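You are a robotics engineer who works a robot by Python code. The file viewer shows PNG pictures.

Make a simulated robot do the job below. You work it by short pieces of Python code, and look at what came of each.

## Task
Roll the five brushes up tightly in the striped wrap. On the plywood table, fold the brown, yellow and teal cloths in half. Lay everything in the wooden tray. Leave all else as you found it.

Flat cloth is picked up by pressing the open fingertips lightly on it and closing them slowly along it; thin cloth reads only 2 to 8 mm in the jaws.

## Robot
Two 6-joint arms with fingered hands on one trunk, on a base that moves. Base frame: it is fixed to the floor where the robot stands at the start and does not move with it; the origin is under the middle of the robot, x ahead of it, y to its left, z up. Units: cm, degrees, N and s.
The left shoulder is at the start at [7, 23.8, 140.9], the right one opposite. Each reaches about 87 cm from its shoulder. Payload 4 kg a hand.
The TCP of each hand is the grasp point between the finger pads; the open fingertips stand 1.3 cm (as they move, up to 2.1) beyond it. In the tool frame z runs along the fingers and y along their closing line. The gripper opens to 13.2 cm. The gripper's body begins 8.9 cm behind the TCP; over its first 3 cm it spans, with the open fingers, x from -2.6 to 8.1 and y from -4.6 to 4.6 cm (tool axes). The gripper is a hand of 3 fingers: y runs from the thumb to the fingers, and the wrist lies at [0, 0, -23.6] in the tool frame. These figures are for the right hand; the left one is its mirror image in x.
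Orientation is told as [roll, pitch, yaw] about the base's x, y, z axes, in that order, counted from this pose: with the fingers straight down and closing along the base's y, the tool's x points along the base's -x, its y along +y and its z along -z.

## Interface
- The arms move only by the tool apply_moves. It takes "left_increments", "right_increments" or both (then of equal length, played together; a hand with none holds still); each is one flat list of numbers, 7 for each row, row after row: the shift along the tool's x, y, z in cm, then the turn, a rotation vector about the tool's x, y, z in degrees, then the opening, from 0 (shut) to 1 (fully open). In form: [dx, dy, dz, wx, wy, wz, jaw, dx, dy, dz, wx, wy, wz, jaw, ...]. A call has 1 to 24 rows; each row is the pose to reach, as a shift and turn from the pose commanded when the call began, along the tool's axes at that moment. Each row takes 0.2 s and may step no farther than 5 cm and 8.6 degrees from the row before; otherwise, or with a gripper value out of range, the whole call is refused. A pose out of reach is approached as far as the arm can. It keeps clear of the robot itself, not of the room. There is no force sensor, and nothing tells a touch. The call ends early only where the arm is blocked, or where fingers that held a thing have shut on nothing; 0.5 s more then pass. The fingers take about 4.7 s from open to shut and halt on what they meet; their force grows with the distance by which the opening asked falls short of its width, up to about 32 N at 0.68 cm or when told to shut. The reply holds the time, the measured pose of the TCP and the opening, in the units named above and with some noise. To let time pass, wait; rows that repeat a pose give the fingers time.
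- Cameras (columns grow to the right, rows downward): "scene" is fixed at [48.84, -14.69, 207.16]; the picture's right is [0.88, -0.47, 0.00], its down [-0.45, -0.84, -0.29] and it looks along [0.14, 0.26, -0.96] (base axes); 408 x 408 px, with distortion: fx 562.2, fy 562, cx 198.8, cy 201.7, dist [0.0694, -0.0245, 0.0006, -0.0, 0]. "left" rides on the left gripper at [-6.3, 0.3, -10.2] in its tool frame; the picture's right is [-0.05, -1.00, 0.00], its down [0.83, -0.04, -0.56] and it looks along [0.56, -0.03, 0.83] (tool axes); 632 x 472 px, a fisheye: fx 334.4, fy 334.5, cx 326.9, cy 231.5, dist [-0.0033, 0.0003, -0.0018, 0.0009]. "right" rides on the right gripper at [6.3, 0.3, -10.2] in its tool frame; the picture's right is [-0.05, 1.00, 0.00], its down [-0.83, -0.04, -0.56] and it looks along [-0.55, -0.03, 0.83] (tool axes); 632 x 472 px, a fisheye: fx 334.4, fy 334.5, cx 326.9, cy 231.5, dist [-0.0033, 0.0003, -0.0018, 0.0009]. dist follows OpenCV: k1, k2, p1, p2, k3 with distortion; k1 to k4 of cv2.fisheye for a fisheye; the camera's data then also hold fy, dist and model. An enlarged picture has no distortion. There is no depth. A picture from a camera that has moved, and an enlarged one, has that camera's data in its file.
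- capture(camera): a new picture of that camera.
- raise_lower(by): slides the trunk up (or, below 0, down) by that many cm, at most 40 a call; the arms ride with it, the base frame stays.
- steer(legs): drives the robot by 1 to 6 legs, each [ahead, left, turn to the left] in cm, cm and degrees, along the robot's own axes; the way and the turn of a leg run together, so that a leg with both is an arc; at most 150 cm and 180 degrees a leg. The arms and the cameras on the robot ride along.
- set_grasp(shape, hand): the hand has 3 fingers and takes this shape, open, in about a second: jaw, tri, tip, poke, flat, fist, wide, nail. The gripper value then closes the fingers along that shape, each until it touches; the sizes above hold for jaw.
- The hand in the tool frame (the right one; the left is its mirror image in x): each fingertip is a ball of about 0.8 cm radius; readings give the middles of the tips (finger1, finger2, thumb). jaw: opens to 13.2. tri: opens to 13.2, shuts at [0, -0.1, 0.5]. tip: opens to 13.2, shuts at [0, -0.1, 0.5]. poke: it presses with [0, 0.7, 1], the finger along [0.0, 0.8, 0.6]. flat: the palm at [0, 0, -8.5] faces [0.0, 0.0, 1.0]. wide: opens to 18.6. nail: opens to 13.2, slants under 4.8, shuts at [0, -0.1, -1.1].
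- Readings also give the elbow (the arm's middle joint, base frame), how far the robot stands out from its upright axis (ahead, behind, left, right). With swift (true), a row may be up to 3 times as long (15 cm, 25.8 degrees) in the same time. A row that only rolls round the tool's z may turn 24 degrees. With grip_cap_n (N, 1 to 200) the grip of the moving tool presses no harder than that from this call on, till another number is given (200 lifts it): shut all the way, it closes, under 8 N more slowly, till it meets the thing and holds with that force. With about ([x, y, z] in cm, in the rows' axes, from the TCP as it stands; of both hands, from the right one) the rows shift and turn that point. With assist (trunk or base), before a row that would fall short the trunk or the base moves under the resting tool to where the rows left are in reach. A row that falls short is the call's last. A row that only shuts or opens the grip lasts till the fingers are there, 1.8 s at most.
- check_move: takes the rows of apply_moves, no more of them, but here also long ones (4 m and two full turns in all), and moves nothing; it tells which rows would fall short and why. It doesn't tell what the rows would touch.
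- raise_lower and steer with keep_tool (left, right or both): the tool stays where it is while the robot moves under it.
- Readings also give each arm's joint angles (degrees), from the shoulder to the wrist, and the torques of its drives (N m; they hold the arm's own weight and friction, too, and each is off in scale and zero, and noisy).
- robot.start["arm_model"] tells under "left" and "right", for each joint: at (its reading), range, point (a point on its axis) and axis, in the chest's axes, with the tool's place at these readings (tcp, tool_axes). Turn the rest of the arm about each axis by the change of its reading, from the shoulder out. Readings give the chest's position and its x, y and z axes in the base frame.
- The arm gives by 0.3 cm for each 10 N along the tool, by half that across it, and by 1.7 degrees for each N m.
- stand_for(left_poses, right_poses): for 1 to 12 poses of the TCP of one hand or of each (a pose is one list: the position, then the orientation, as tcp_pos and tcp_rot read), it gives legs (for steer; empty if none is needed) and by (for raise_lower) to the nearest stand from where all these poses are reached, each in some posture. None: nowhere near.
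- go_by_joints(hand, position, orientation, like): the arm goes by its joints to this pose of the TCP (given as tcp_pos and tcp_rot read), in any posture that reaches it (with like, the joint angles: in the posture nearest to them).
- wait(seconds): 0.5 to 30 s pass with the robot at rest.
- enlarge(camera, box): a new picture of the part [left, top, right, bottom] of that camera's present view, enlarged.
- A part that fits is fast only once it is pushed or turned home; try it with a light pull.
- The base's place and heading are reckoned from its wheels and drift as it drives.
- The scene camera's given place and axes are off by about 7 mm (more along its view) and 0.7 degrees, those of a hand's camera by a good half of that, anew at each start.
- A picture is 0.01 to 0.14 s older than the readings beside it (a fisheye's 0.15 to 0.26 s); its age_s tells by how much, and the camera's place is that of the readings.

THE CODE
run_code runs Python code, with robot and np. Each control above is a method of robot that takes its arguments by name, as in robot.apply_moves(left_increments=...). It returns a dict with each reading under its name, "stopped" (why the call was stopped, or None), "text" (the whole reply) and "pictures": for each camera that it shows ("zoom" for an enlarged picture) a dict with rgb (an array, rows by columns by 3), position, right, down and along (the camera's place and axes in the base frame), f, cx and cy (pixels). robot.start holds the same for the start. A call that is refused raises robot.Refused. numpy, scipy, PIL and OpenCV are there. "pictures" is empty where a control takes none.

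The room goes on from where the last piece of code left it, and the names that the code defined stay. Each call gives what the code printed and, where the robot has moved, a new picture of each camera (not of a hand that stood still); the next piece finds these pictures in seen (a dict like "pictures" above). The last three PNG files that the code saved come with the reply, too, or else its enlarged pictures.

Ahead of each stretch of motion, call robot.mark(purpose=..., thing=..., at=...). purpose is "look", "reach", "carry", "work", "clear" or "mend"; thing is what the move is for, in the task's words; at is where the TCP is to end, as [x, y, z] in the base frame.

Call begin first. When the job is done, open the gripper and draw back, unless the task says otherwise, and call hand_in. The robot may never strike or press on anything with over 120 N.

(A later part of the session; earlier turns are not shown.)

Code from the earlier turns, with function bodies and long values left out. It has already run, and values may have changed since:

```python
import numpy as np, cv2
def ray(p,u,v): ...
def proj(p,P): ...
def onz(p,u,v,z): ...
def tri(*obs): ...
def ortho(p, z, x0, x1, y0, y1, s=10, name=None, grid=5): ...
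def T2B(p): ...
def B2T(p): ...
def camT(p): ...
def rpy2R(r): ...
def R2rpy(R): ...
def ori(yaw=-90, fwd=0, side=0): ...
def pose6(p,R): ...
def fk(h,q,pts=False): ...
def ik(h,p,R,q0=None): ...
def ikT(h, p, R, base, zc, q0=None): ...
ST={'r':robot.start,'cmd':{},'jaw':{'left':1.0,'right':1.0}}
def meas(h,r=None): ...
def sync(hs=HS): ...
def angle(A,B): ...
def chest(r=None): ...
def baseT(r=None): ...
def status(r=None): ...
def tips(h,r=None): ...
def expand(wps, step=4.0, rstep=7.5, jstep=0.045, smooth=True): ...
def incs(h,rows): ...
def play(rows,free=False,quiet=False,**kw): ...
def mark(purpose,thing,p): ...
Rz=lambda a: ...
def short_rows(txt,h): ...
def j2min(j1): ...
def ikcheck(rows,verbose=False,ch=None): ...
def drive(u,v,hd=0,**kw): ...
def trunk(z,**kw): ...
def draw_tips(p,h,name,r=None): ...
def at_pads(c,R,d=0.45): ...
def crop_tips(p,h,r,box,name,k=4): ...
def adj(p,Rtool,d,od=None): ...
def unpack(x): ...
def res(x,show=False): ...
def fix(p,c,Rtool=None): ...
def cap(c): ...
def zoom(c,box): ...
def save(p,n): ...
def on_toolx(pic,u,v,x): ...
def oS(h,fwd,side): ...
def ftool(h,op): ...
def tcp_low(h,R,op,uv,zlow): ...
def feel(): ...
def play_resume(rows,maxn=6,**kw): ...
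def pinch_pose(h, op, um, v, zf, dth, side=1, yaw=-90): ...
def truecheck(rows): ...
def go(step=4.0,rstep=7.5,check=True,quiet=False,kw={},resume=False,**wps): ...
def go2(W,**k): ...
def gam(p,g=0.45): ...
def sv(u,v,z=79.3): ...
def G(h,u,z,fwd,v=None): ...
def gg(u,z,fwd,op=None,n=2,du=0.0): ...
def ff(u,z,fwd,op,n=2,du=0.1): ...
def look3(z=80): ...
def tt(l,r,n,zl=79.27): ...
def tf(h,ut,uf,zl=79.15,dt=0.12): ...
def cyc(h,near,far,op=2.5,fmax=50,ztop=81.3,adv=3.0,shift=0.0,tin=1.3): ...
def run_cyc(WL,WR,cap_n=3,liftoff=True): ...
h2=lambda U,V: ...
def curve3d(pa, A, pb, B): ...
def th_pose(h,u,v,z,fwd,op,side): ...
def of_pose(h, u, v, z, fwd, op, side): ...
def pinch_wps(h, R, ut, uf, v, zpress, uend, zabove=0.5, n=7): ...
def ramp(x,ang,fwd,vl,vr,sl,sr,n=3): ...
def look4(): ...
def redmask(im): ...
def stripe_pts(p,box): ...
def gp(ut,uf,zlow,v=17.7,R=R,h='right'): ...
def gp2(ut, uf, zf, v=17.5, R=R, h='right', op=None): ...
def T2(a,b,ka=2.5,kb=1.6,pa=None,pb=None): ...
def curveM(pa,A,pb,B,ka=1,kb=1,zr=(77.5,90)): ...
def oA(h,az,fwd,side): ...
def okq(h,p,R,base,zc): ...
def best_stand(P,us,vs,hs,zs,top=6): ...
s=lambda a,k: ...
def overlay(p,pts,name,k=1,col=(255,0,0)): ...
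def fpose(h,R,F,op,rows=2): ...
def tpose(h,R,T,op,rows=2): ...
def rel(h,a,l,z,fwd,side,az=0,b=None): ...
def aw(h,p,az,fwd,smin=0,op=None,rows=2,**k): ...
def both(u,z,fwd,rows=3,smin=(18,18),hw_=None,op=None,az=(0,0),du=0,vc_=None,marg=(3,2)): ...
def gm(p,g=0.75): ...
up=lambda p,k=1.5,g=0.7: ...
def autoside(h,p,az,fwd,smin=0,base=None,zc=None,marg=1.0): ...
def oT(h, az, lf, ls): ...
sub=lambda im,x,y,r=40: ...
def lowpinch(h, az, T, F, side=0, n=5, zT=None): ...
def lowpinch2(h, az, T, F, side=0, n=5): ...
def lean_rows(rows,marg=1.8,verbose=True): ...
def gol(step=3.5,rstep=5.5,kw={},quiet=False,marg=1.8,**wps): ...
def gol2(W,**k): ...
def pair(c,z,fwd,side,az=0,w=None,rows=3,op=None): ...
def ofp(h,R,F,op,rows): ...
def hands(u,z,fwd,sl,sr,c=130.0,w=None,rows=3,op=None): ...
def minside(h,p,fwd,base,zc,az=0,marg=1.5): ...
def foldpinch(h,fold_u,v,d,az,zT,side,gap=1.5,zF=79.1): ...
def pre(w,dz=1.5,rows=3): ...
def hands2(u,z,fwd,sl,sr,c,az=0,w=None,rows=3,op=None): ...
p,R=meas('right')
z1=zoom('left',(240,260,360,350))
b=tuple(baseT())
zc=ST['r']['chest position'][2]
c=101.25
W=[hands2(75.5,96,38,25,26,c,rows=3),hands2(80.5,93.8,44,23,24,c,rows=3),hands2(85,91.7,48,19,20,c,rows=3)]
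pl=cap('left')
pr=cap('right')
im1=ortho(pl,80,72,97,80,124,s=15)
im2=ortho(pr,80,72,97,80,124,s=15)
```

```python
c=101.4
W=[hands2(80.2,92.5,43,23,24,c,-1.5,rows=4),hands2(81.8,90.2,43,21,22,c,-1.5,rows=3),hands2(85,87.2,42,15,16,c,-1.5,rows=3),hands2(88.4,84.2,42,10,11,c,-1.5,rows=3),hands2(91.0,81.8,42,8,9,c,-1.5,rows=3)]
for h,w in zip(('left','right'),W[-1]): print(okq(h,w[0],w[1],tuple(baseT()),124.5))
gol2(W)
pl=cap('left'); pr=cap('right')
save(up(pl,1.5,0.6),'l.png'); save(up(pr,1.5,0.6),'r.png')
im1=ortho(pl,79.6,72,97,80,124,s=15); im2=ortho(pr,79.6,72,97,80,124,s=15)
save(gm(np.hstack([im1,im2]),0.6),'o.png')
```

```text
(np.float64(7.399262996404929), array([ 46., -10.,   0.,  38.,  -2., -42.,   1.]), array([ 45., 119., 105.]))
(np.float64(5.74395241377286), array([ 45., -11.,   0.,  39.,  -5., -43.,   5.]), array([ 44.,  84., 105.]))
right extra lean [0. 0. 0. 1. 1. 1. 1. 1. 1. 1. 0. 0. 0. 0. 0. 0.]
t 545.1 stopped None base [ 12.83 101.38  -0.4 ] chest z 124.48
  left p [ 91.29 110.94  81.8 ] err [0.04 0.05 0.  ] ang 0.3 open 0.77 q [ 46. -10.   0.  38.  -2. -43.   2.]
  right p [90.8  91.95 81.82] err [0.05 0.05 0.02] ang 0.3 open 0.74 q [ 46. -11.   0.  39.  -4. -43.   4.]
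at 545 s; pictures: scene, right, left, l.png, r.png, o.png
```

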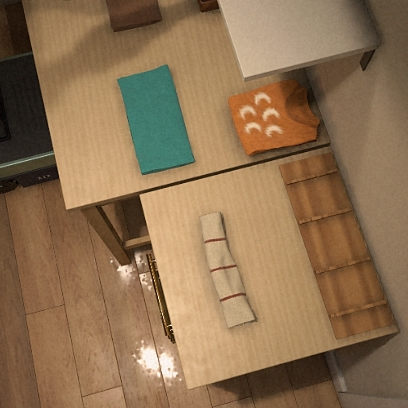

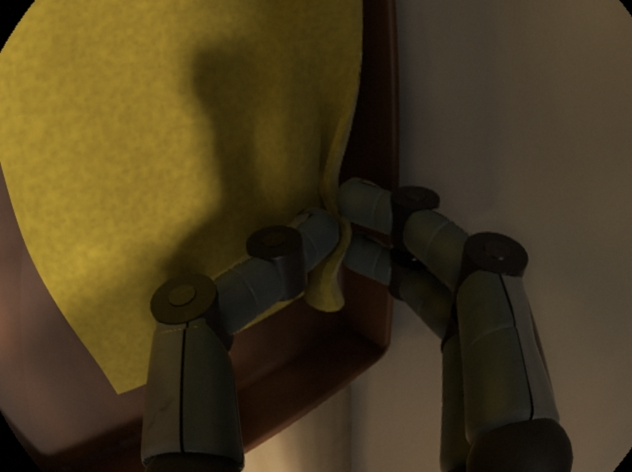

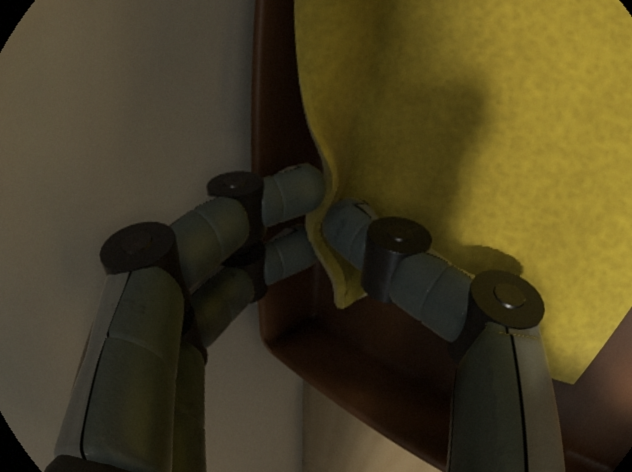

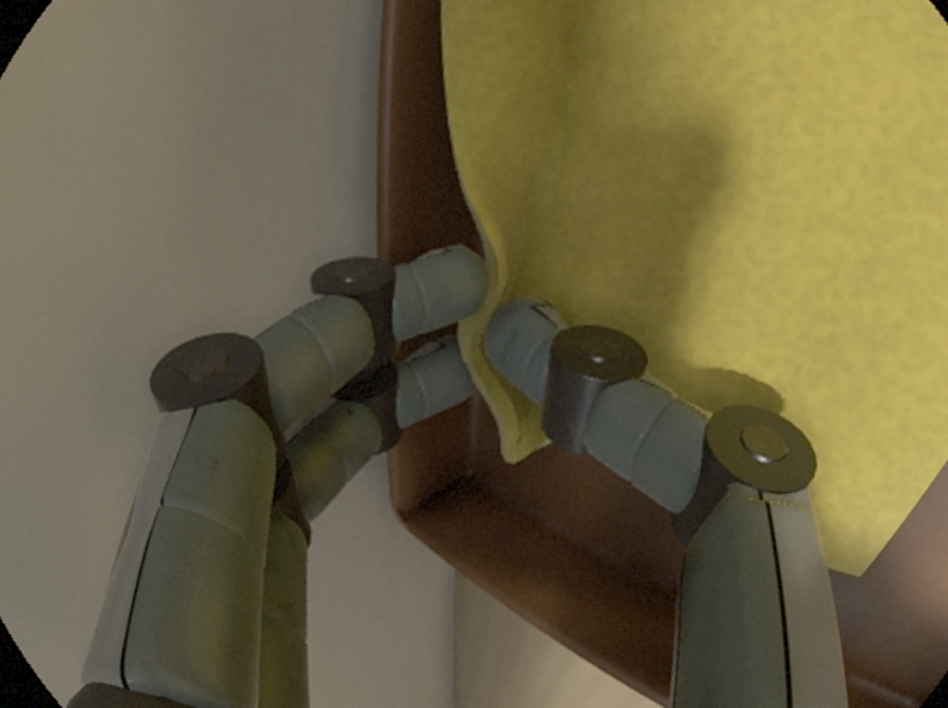

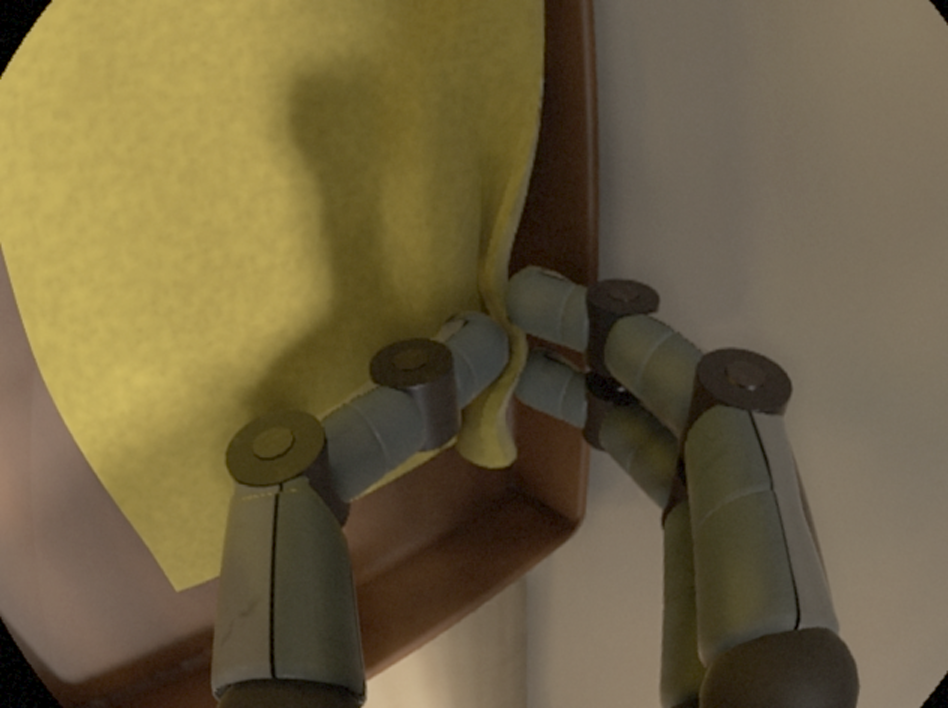

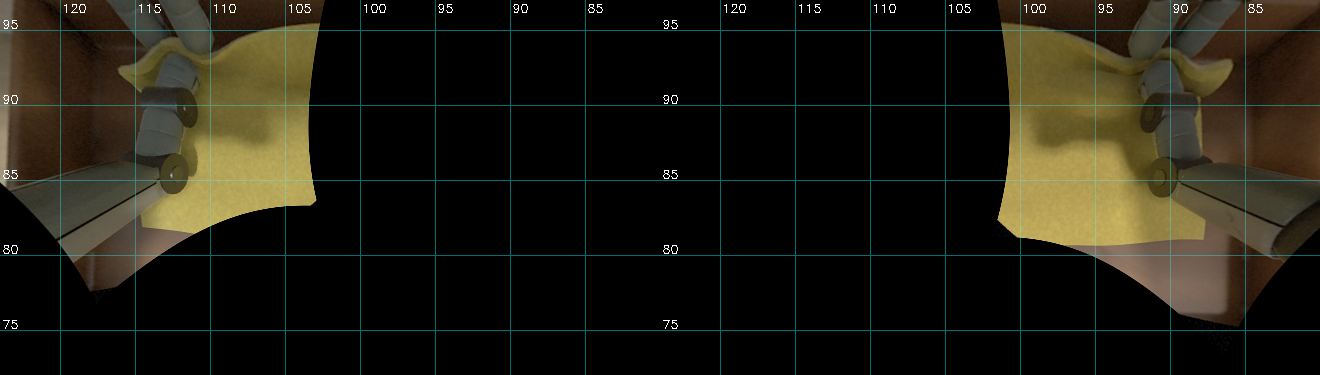

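```python
RLc=ST['cmd']['left'][1]; RRc=ST['cmd']['right'][1]
tl=tips('left')[2]; tr=tips('right')[2]; print(tl,tr)
WL=[tpose('left',RLc,tl+[-1.7,0,0.0],2.0,4)]; WR=[tpose('right',RRc,tr+[-1.7,0,0.0],2.0,4)]
W=[hands2(86,85.5,40,14,15,101.3,-1.5,rows=3,op=2.8),hands2(78,89,33,20,21,101.3,-1,rows=3,op=3.1),hands2(71,89,22,21,22,101.3,0,rows=3,op=3.1)]
mark('clear','yellow cloth',W[-1][0][0])
gol(left=WL+[w[0] for w in W],right=WR+[w[1] for w in W])
pl=cap('left'); pr=cap('right')
save(up(pl,1.5,0.6),'l.png'); save(up(pr,1.5,0.6),'r.png')
im1=ortho(pl,79.4,48,97,80,124,s=15); im2=ortho(pr,79.4,48,97,80,124,s=15)
save(gm(np.hstack([im1,im2]),0.6),'o.png')
```

```text
[ 90.82 110.96  81.16] [90.43 92.07 81.19]
left extra lean [0. 0. 0. 0. 0. 0. 0. 0. 0. 2. 4. 5. 5.]
right extra lean [0. 0. 0. 0. 0. 0. 0. 0. 2. 3. 4. 5. 5.]
t 548.8 stopped None base [ 12.83 101.38  -0.4 ] chest z 124.48
  left p [ 70.98 110.84  89.05] err [-0.02  0.04  0.05] ang 0.3 open 2.88 q [ 21.  -8.   0.  99.  18. -96.   4.]
  right p [70.94 91.83 89.07] err [-0.06  0.03  0.07] ang 0.2 open 3.05 q [ 21.  -7.   0.  98.  20. -96.   3.]
at 549 s; pictures: scene, right, left, l.png, r.png, o.png
```

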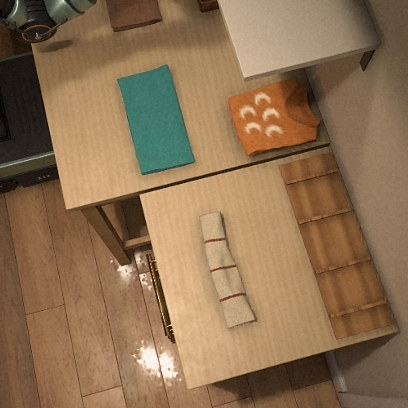

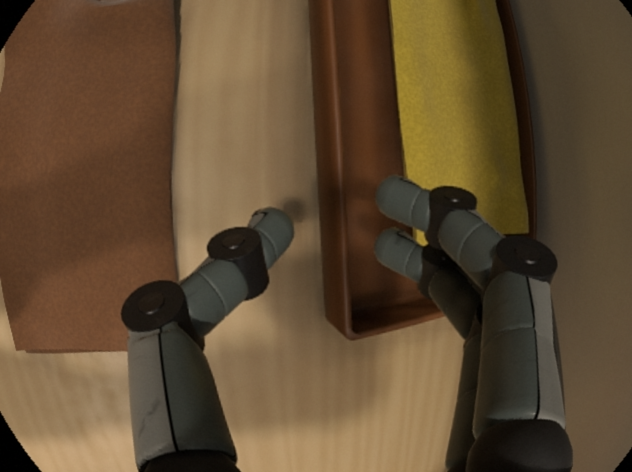

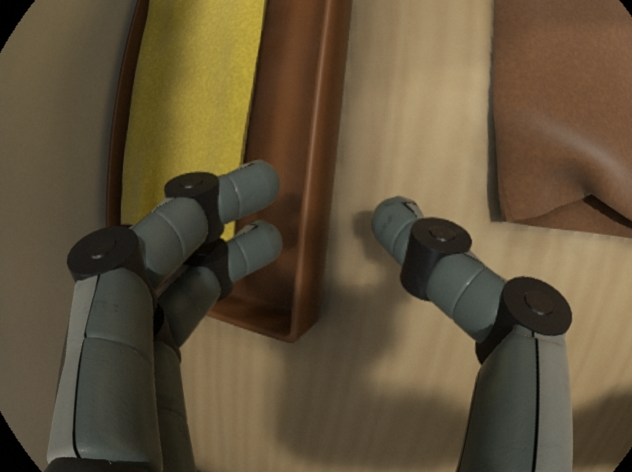

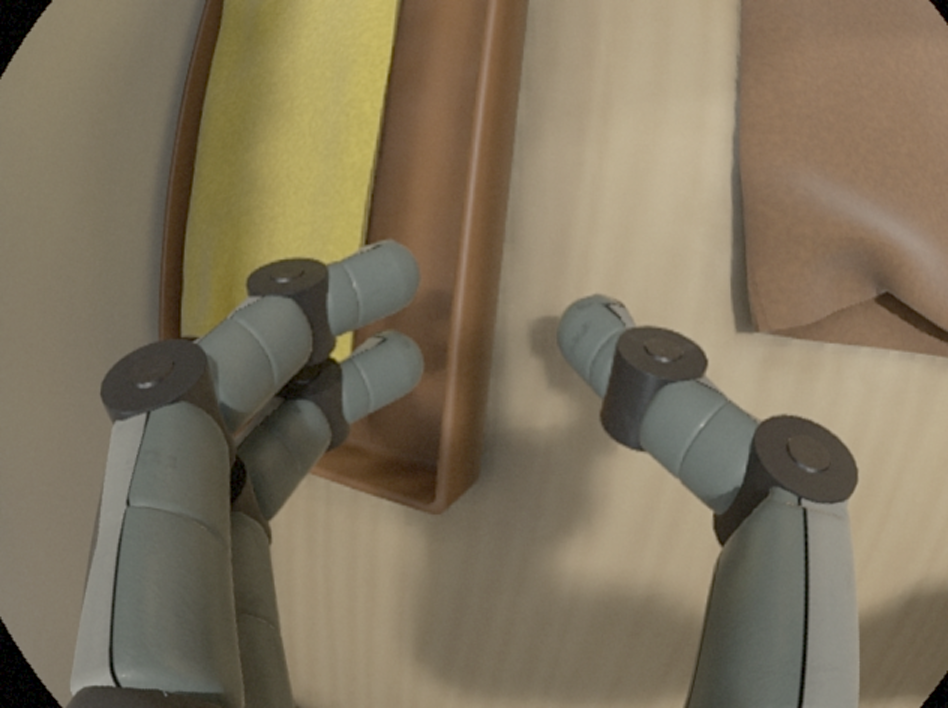

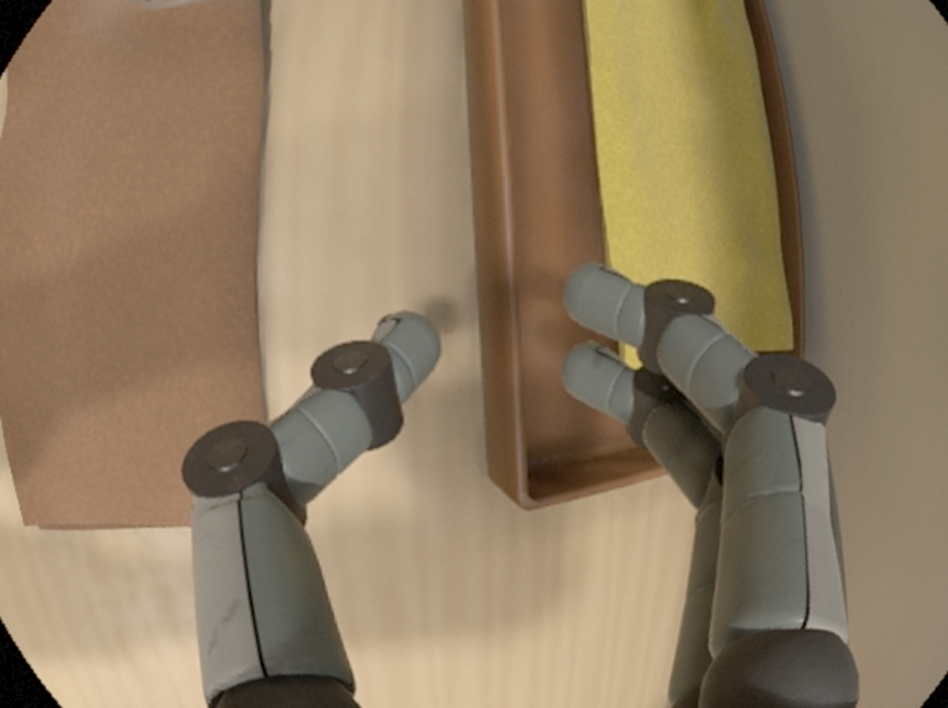

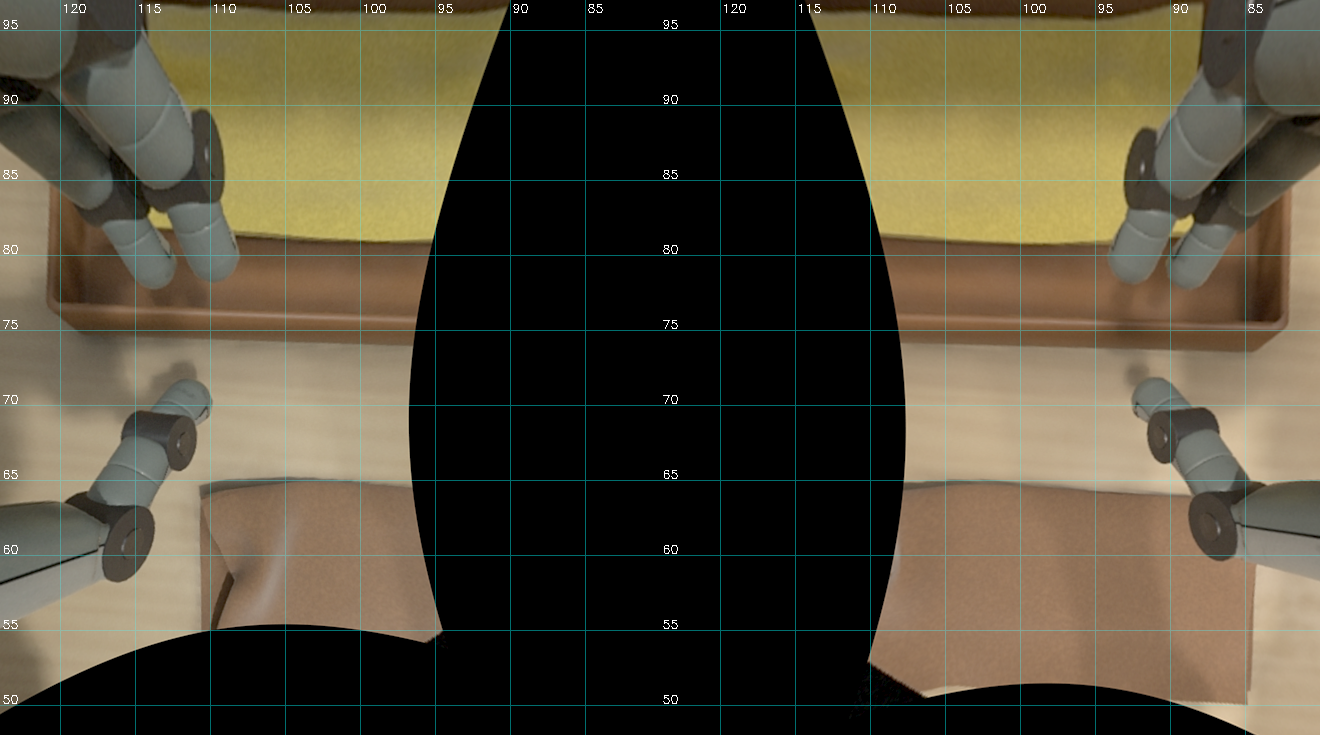

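```python
z1=zoom('left',(200,0,320,120)); z2=zoom('right',(350,60,470,180))
save(np.hstack([up(z1,1,0.6),up(z2,1,0.6)]),'z1.png')
mark('reach','brown cloth',(63.3,107,80))
drive(7.5,98.8,-1.5)
pl=cap('left'); pr=cap('right')
im1=ortho(pl,79.1,48,70,80,116,s=18); im2=ortho(pr,79.1,48,70,80,116,s=18)
save(gm(np.hstack([im1,im2]),0.7),'o.png')
```

```text
t 550.4 stopped None base [ 6.96 98.89 -1.7 ] chest z 124.48
  left p [ 65.74 106.94  89.  ] err [0. 0. 0.] ang 0.0 open 2.88 q [ 21.  -8.   0.  99.  18. -96.   4.]
  right p [65.27 88.   89.03] err [0. 0. 0.] ang 0.0 open 3.05 q [ 21.  -7.   0.  98.  20. -96.   3.]
at 550 s; pictures: scene, right, left, z1.png, o.png
```

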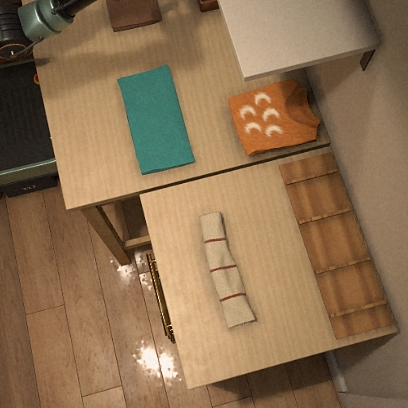

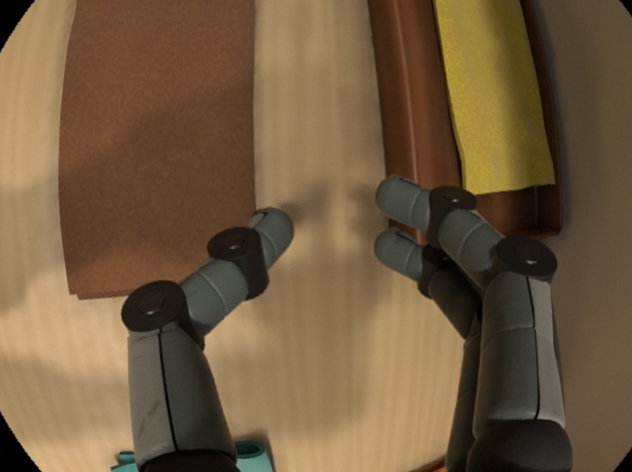

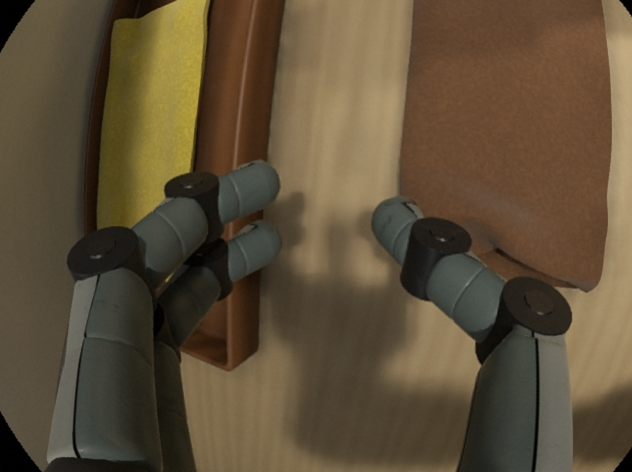

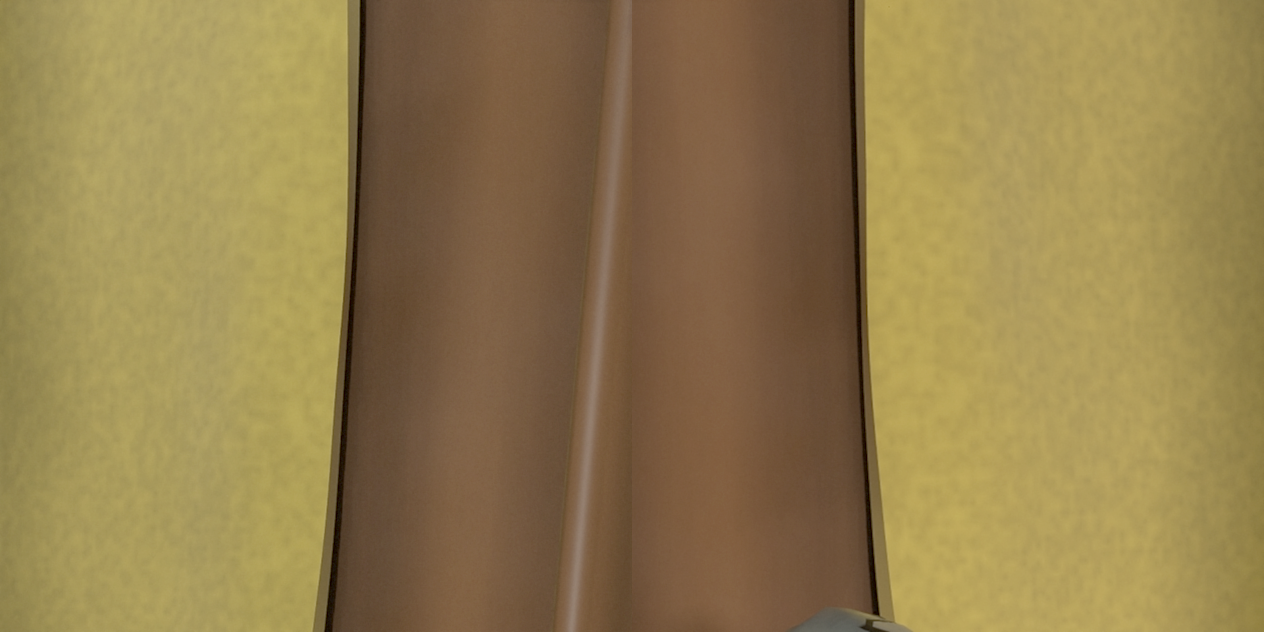

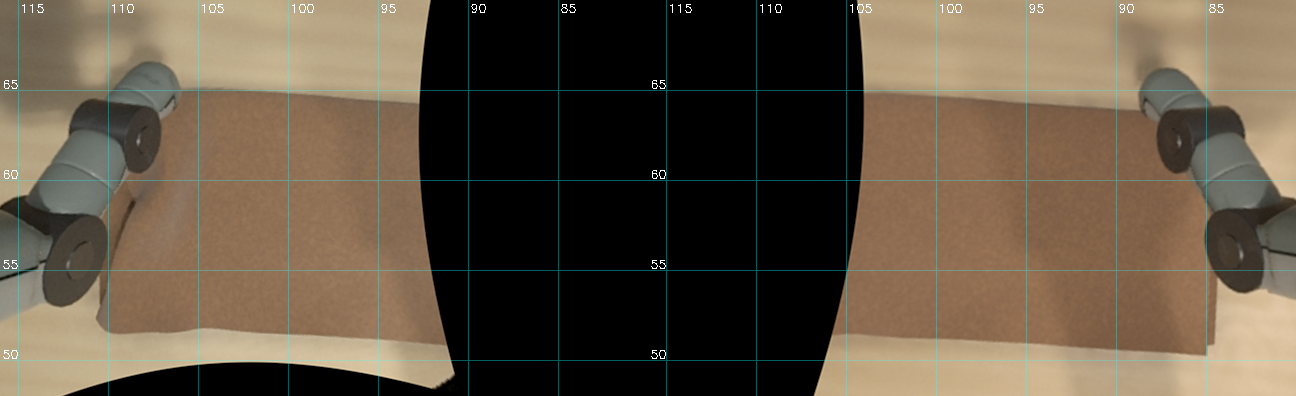

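```python
b=tuple(baseT()); zc=ST['r']['chest position'][2]
SD={}
for h,fu,v,d in (('left',64.95,106.8,3.0),('right',63.85,88.2,2.9)):
    for sd in range(0,30,1):
        T,F,W=foldpinch(h,fu,v,d,-3,79.72,sd)
        ms=[okq(h,w[0],w[1],b,zc)[0] for w in W]
        if min(ms)>1.8: break
    SD[h]=(sd,W); print(h,sd,np.round(ms,1))
WL=SD['left'][1]; WR=SD['right'][1]
assert max(SD['left'][0],SD['right'][0])<=20
gol(left=[pre(WL[0],2.2,4),WL[0]],right=[pre(WR[0],2.2,4),WR[0]],kw=dict(grip_cap_n=9))
print(tips('left').round(2)); print(tips('right').round(2))
pl=cap('left'); pr=cap('right')
save(up(pl,1.5,0.7),'l.png'); save(up(pr,1.5,0.7),'r.png')
```

```text
left 11 [2.6 2.6 2.6 2.3 2.  1.8]
right 16 [2.8 2.7 2.7 2.4 2.1 1.9]
left extra lean [1. 2. 2. 2. 0. 0. 0. 0. 0.]
t 552.7 stopped None base [ 6.97 98.89 -1.7 ] chest z 124.49
  left p [ 64.26 106.9   80.07] err [-0.02 -0.    0.1 ] ang 0.1 open 2.71 q [  33.  -12.    0.   68.    1. -104.    6.]
  right p [63.18 88.1  80.09] err [-0.03 -0.03  0.08] ang 0.1 open 2.76 q [  30.  -10.    0.   73.    7. -103.    8.]
[[ 66.36 105.54  79.72]
 [ 66.53 107.88  79.26]
 [ 61.94 106.95  79.7 ]]
[[65.4  89.3  79.84]
 [65.21 87.03 79.19]
 [60.99 88.31 79.73]]
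at 553 s; pictures: scene, right, left, l.png, r.png
```

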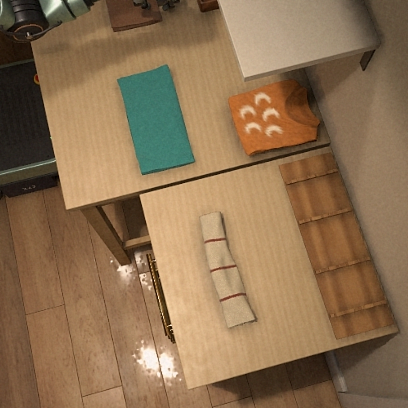

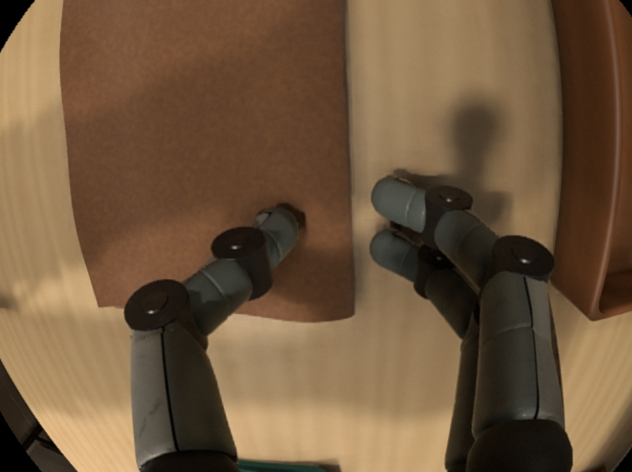

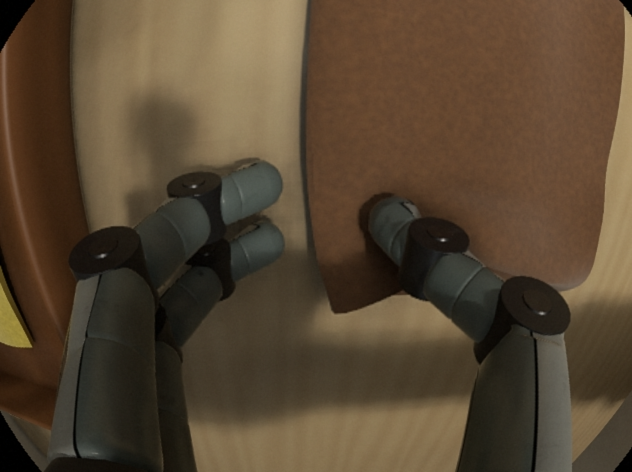

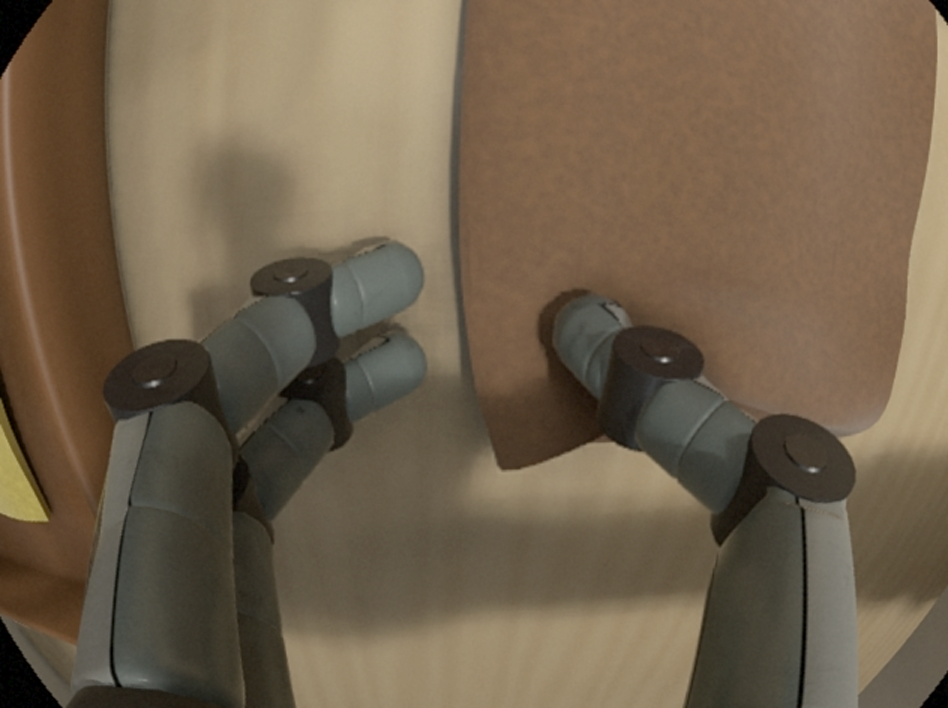

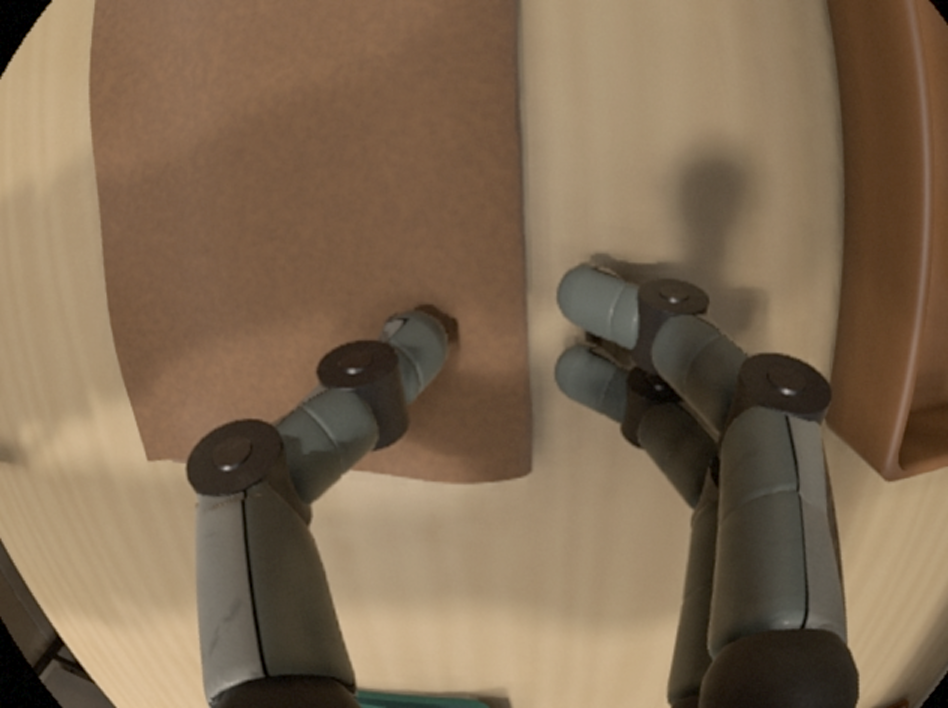

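```python
dz=np.array([0,0,-0.06])
go(left=[(w[0]+dz,w[1],w[2],2) for w in WL[1:]],right=[(w[0]+dz,w[1],w[2],2) for w in WR[1:]],kw=dict(grip_cap_n=9))
print(tips('left').round(2)); print(tips('right').round(2))
pl=cap('left'); pr=cap('right')
save(up(pl,1.5,0.7),'l.png'); save(up(pr,1.5,0.7),'r.png')
```

```text
t 555.6 stopped None base [ 6.97 98.89 -1.7 ] chest z 124.48
  left p [ 62.98 106.98  80.  ] err [-0.01  0.01  0.05] ang 0.3 open 0.67 q [  32.  -12.    0.   70.    1. -106.    6.]
  right p [62.   88.22 80.04] err [0.02 0.02 0.07] ang 0.4 open 0.24 q [  29.  -11.    0.   75.    7. -104.    9.]
[[ 63.6  105.73  79.9 ]
 [ 63.81 108.07  79.35]
 [ 62.14 106.92  79.88]]
[[62.58 89.37 80.11]
 [62.46 87.1  79.39]
 [61.56 88.21 79.95]]
at 556 s; pictures: scene, right, left, l.png, r.png
```

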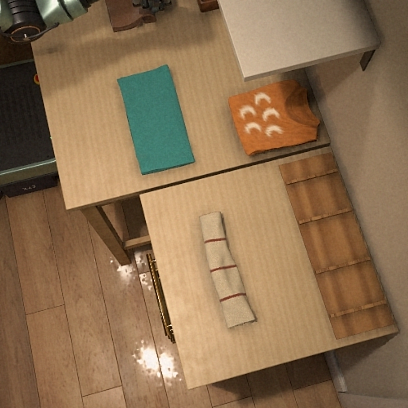

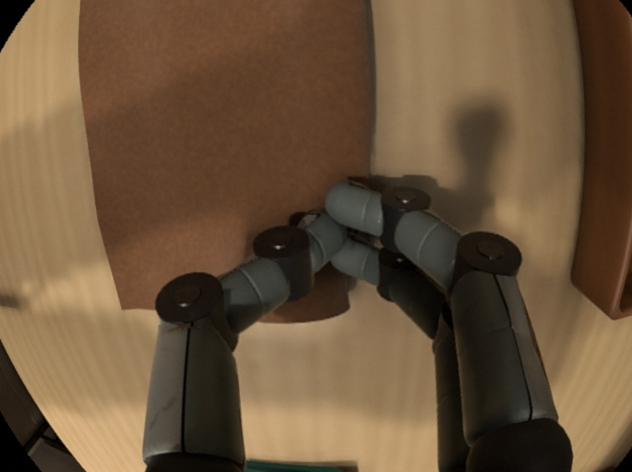

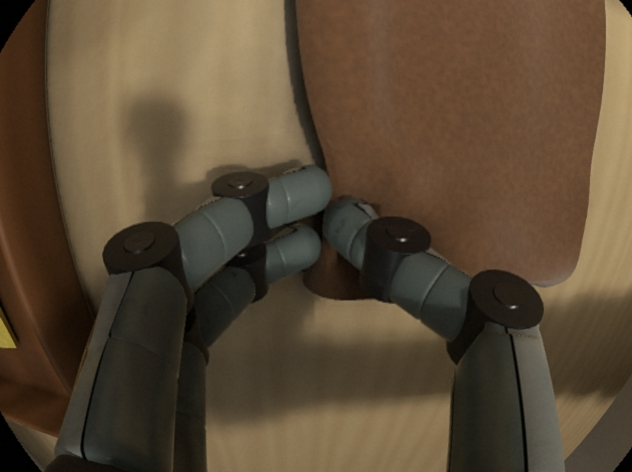

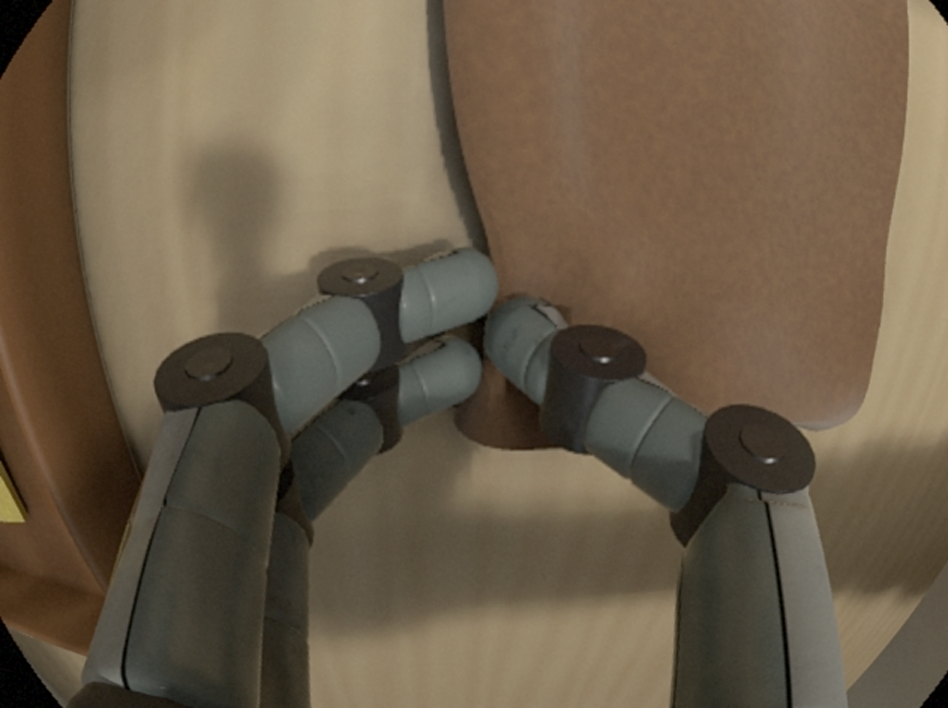

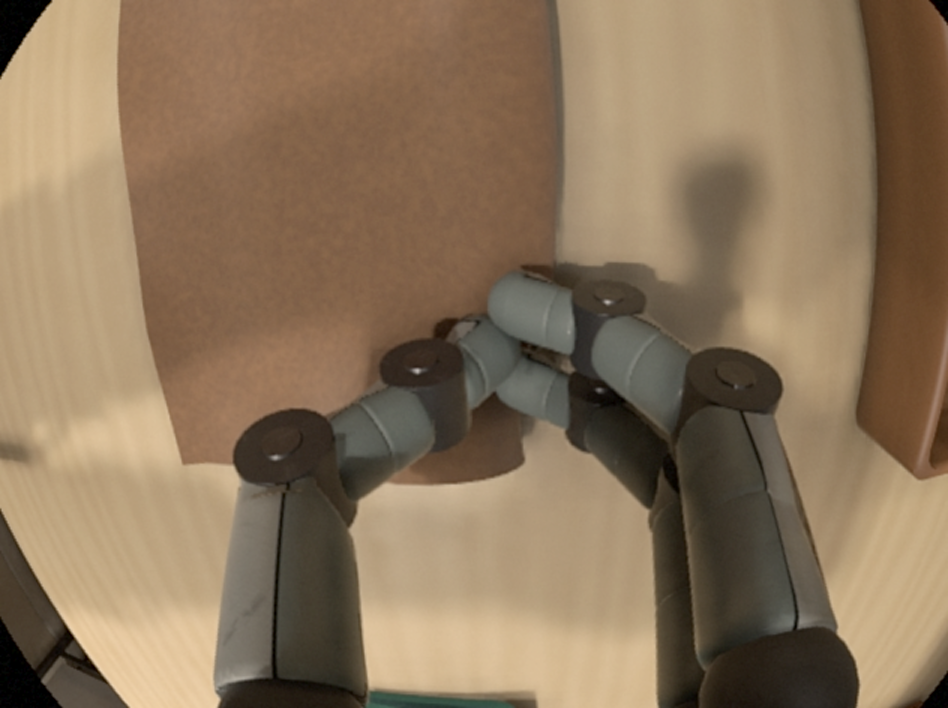

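```python
z1=zoom('left',(260,140,410,310)); z2=zoom('right',(260,150,410,330))
save(up(z1,1.3,0.5),'z1.png'); save(up(z2,1.3,0.5),'z2.png')
im1=ortho(pl,79.0,48,70,80,116,s=18); im2=ortho(pr,79.0,48,70,80,116,s=18)
save(gm(np.hstack([im1,im2]),0.7),'o.png')
```

```text
at 556 s; pictures: z1.png, z2.png, o.png
```

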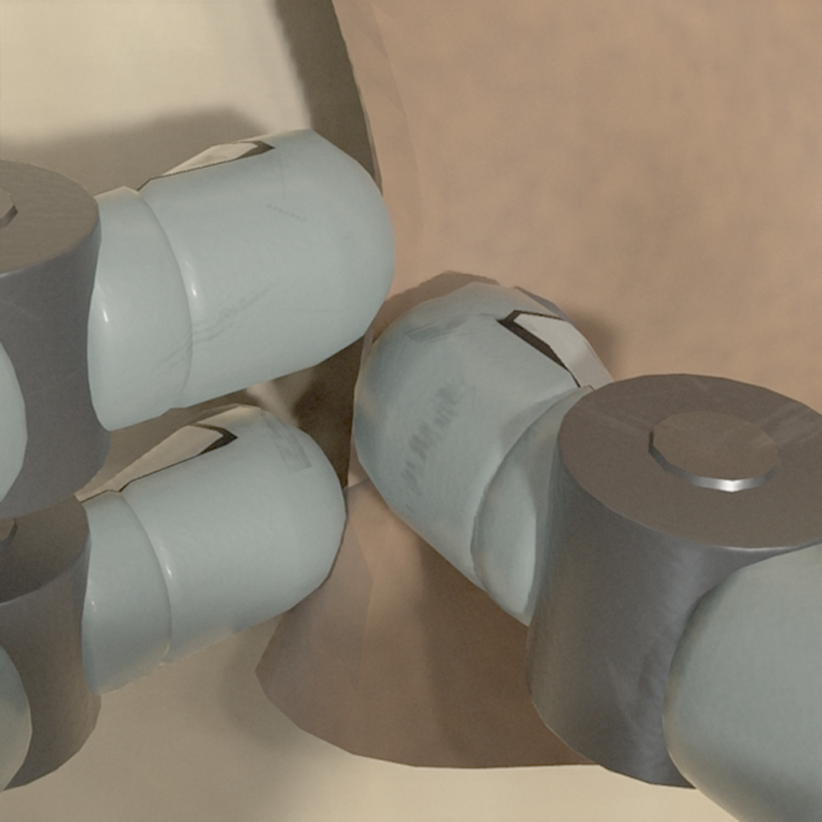

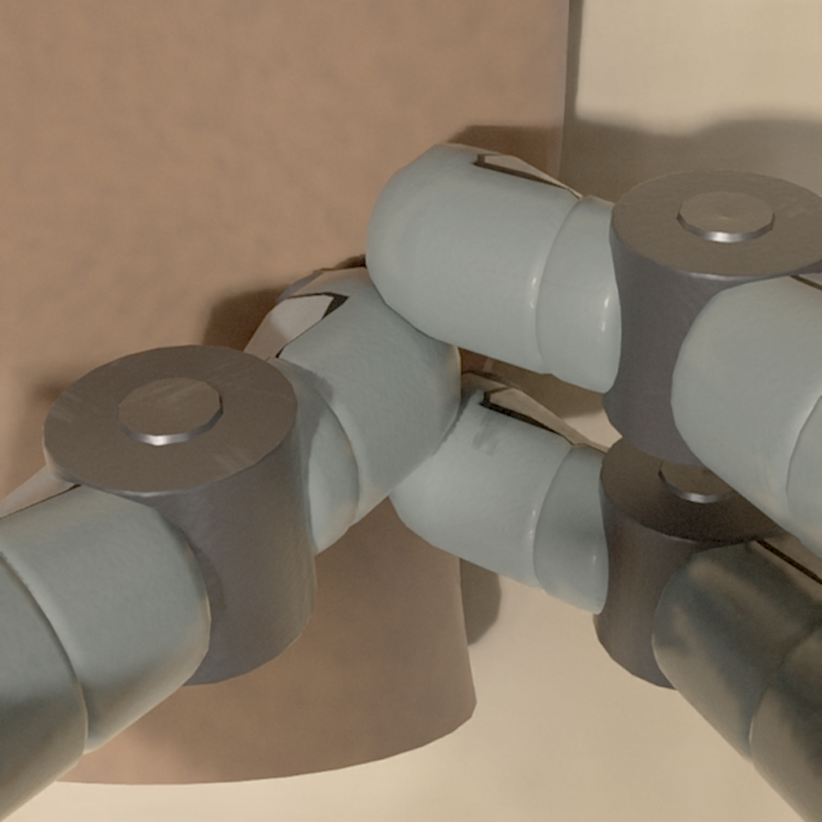

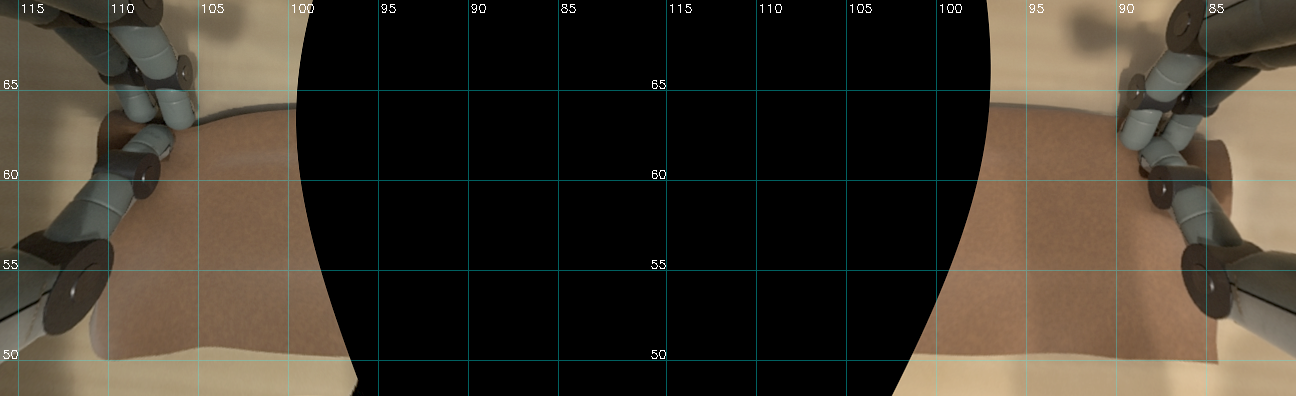

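```python
mark('mend','brown cloth',(62.3,106.9,80))
_,_,WL=foldpinch('left',63.6,106.8,3.5,-2,79.55,13)
_,_,WR=foldpinch('right',62.9,88.3,3.5,-2,79.55,17)
cl=ST['cmd']['left']; cr=ST['cmd']['right']
gol(left=[(cl[0]+[0,0,0.5],cl[1],1.4,2),pre(WL[0],1.3,3)],right=[(cr[0]+[0,0,0.5],cr[1],1.4,2),pre(WR[0],1.3,3)],kw=dict(grip_cap_n=9))
pl=cap('left'); pr=cap('right')
save(up(pl,1.5,0.7),'l.png'); save(up(pr,1.5,0.7),'r.png')
im1=ortho(pl,79.0,48,70,80,116,s=18); im2=ortho(pr,79.0,48,70,80,116,s=18)
save(gm(np.hstack([im1,im2]),0.7),'o.png')
print(tips('left').round(2)); print(tips('right').round(2))
```

```text
left extra lean [0. 1. 1. 2. 3.]
right extra lean [0. 0. 1. 2. 3.]
t 557.2 stopped None base [ 6.97 98.89 -1.7 ] chest z 124.48
  left p [ 62.61 106.92  81.3 ] err [-0.06 -0.    0.1 ] ang 0.3 open 3.43 q [  27.  -11.    0.   79.    6. -106.    6.]
  right p [61.89 88.16 81.3 ] err [-0.07 -0.06  0.06] ang 0.2 open 3.36 q [  26.   -9.    0.   81.   12. -104.    7.]
[[ 64.92 105.52  81.13]
 [ 65.13 107.78  80.46]
 [ 60.03 106.9   80.93]]
[[64.29 89.41 81.27]
 [64.23 87.17 80.39]
 [59.25 88.38 80.87]]
at 557 s; pictures: scene, right, left, l.png, r.png, o.png
```

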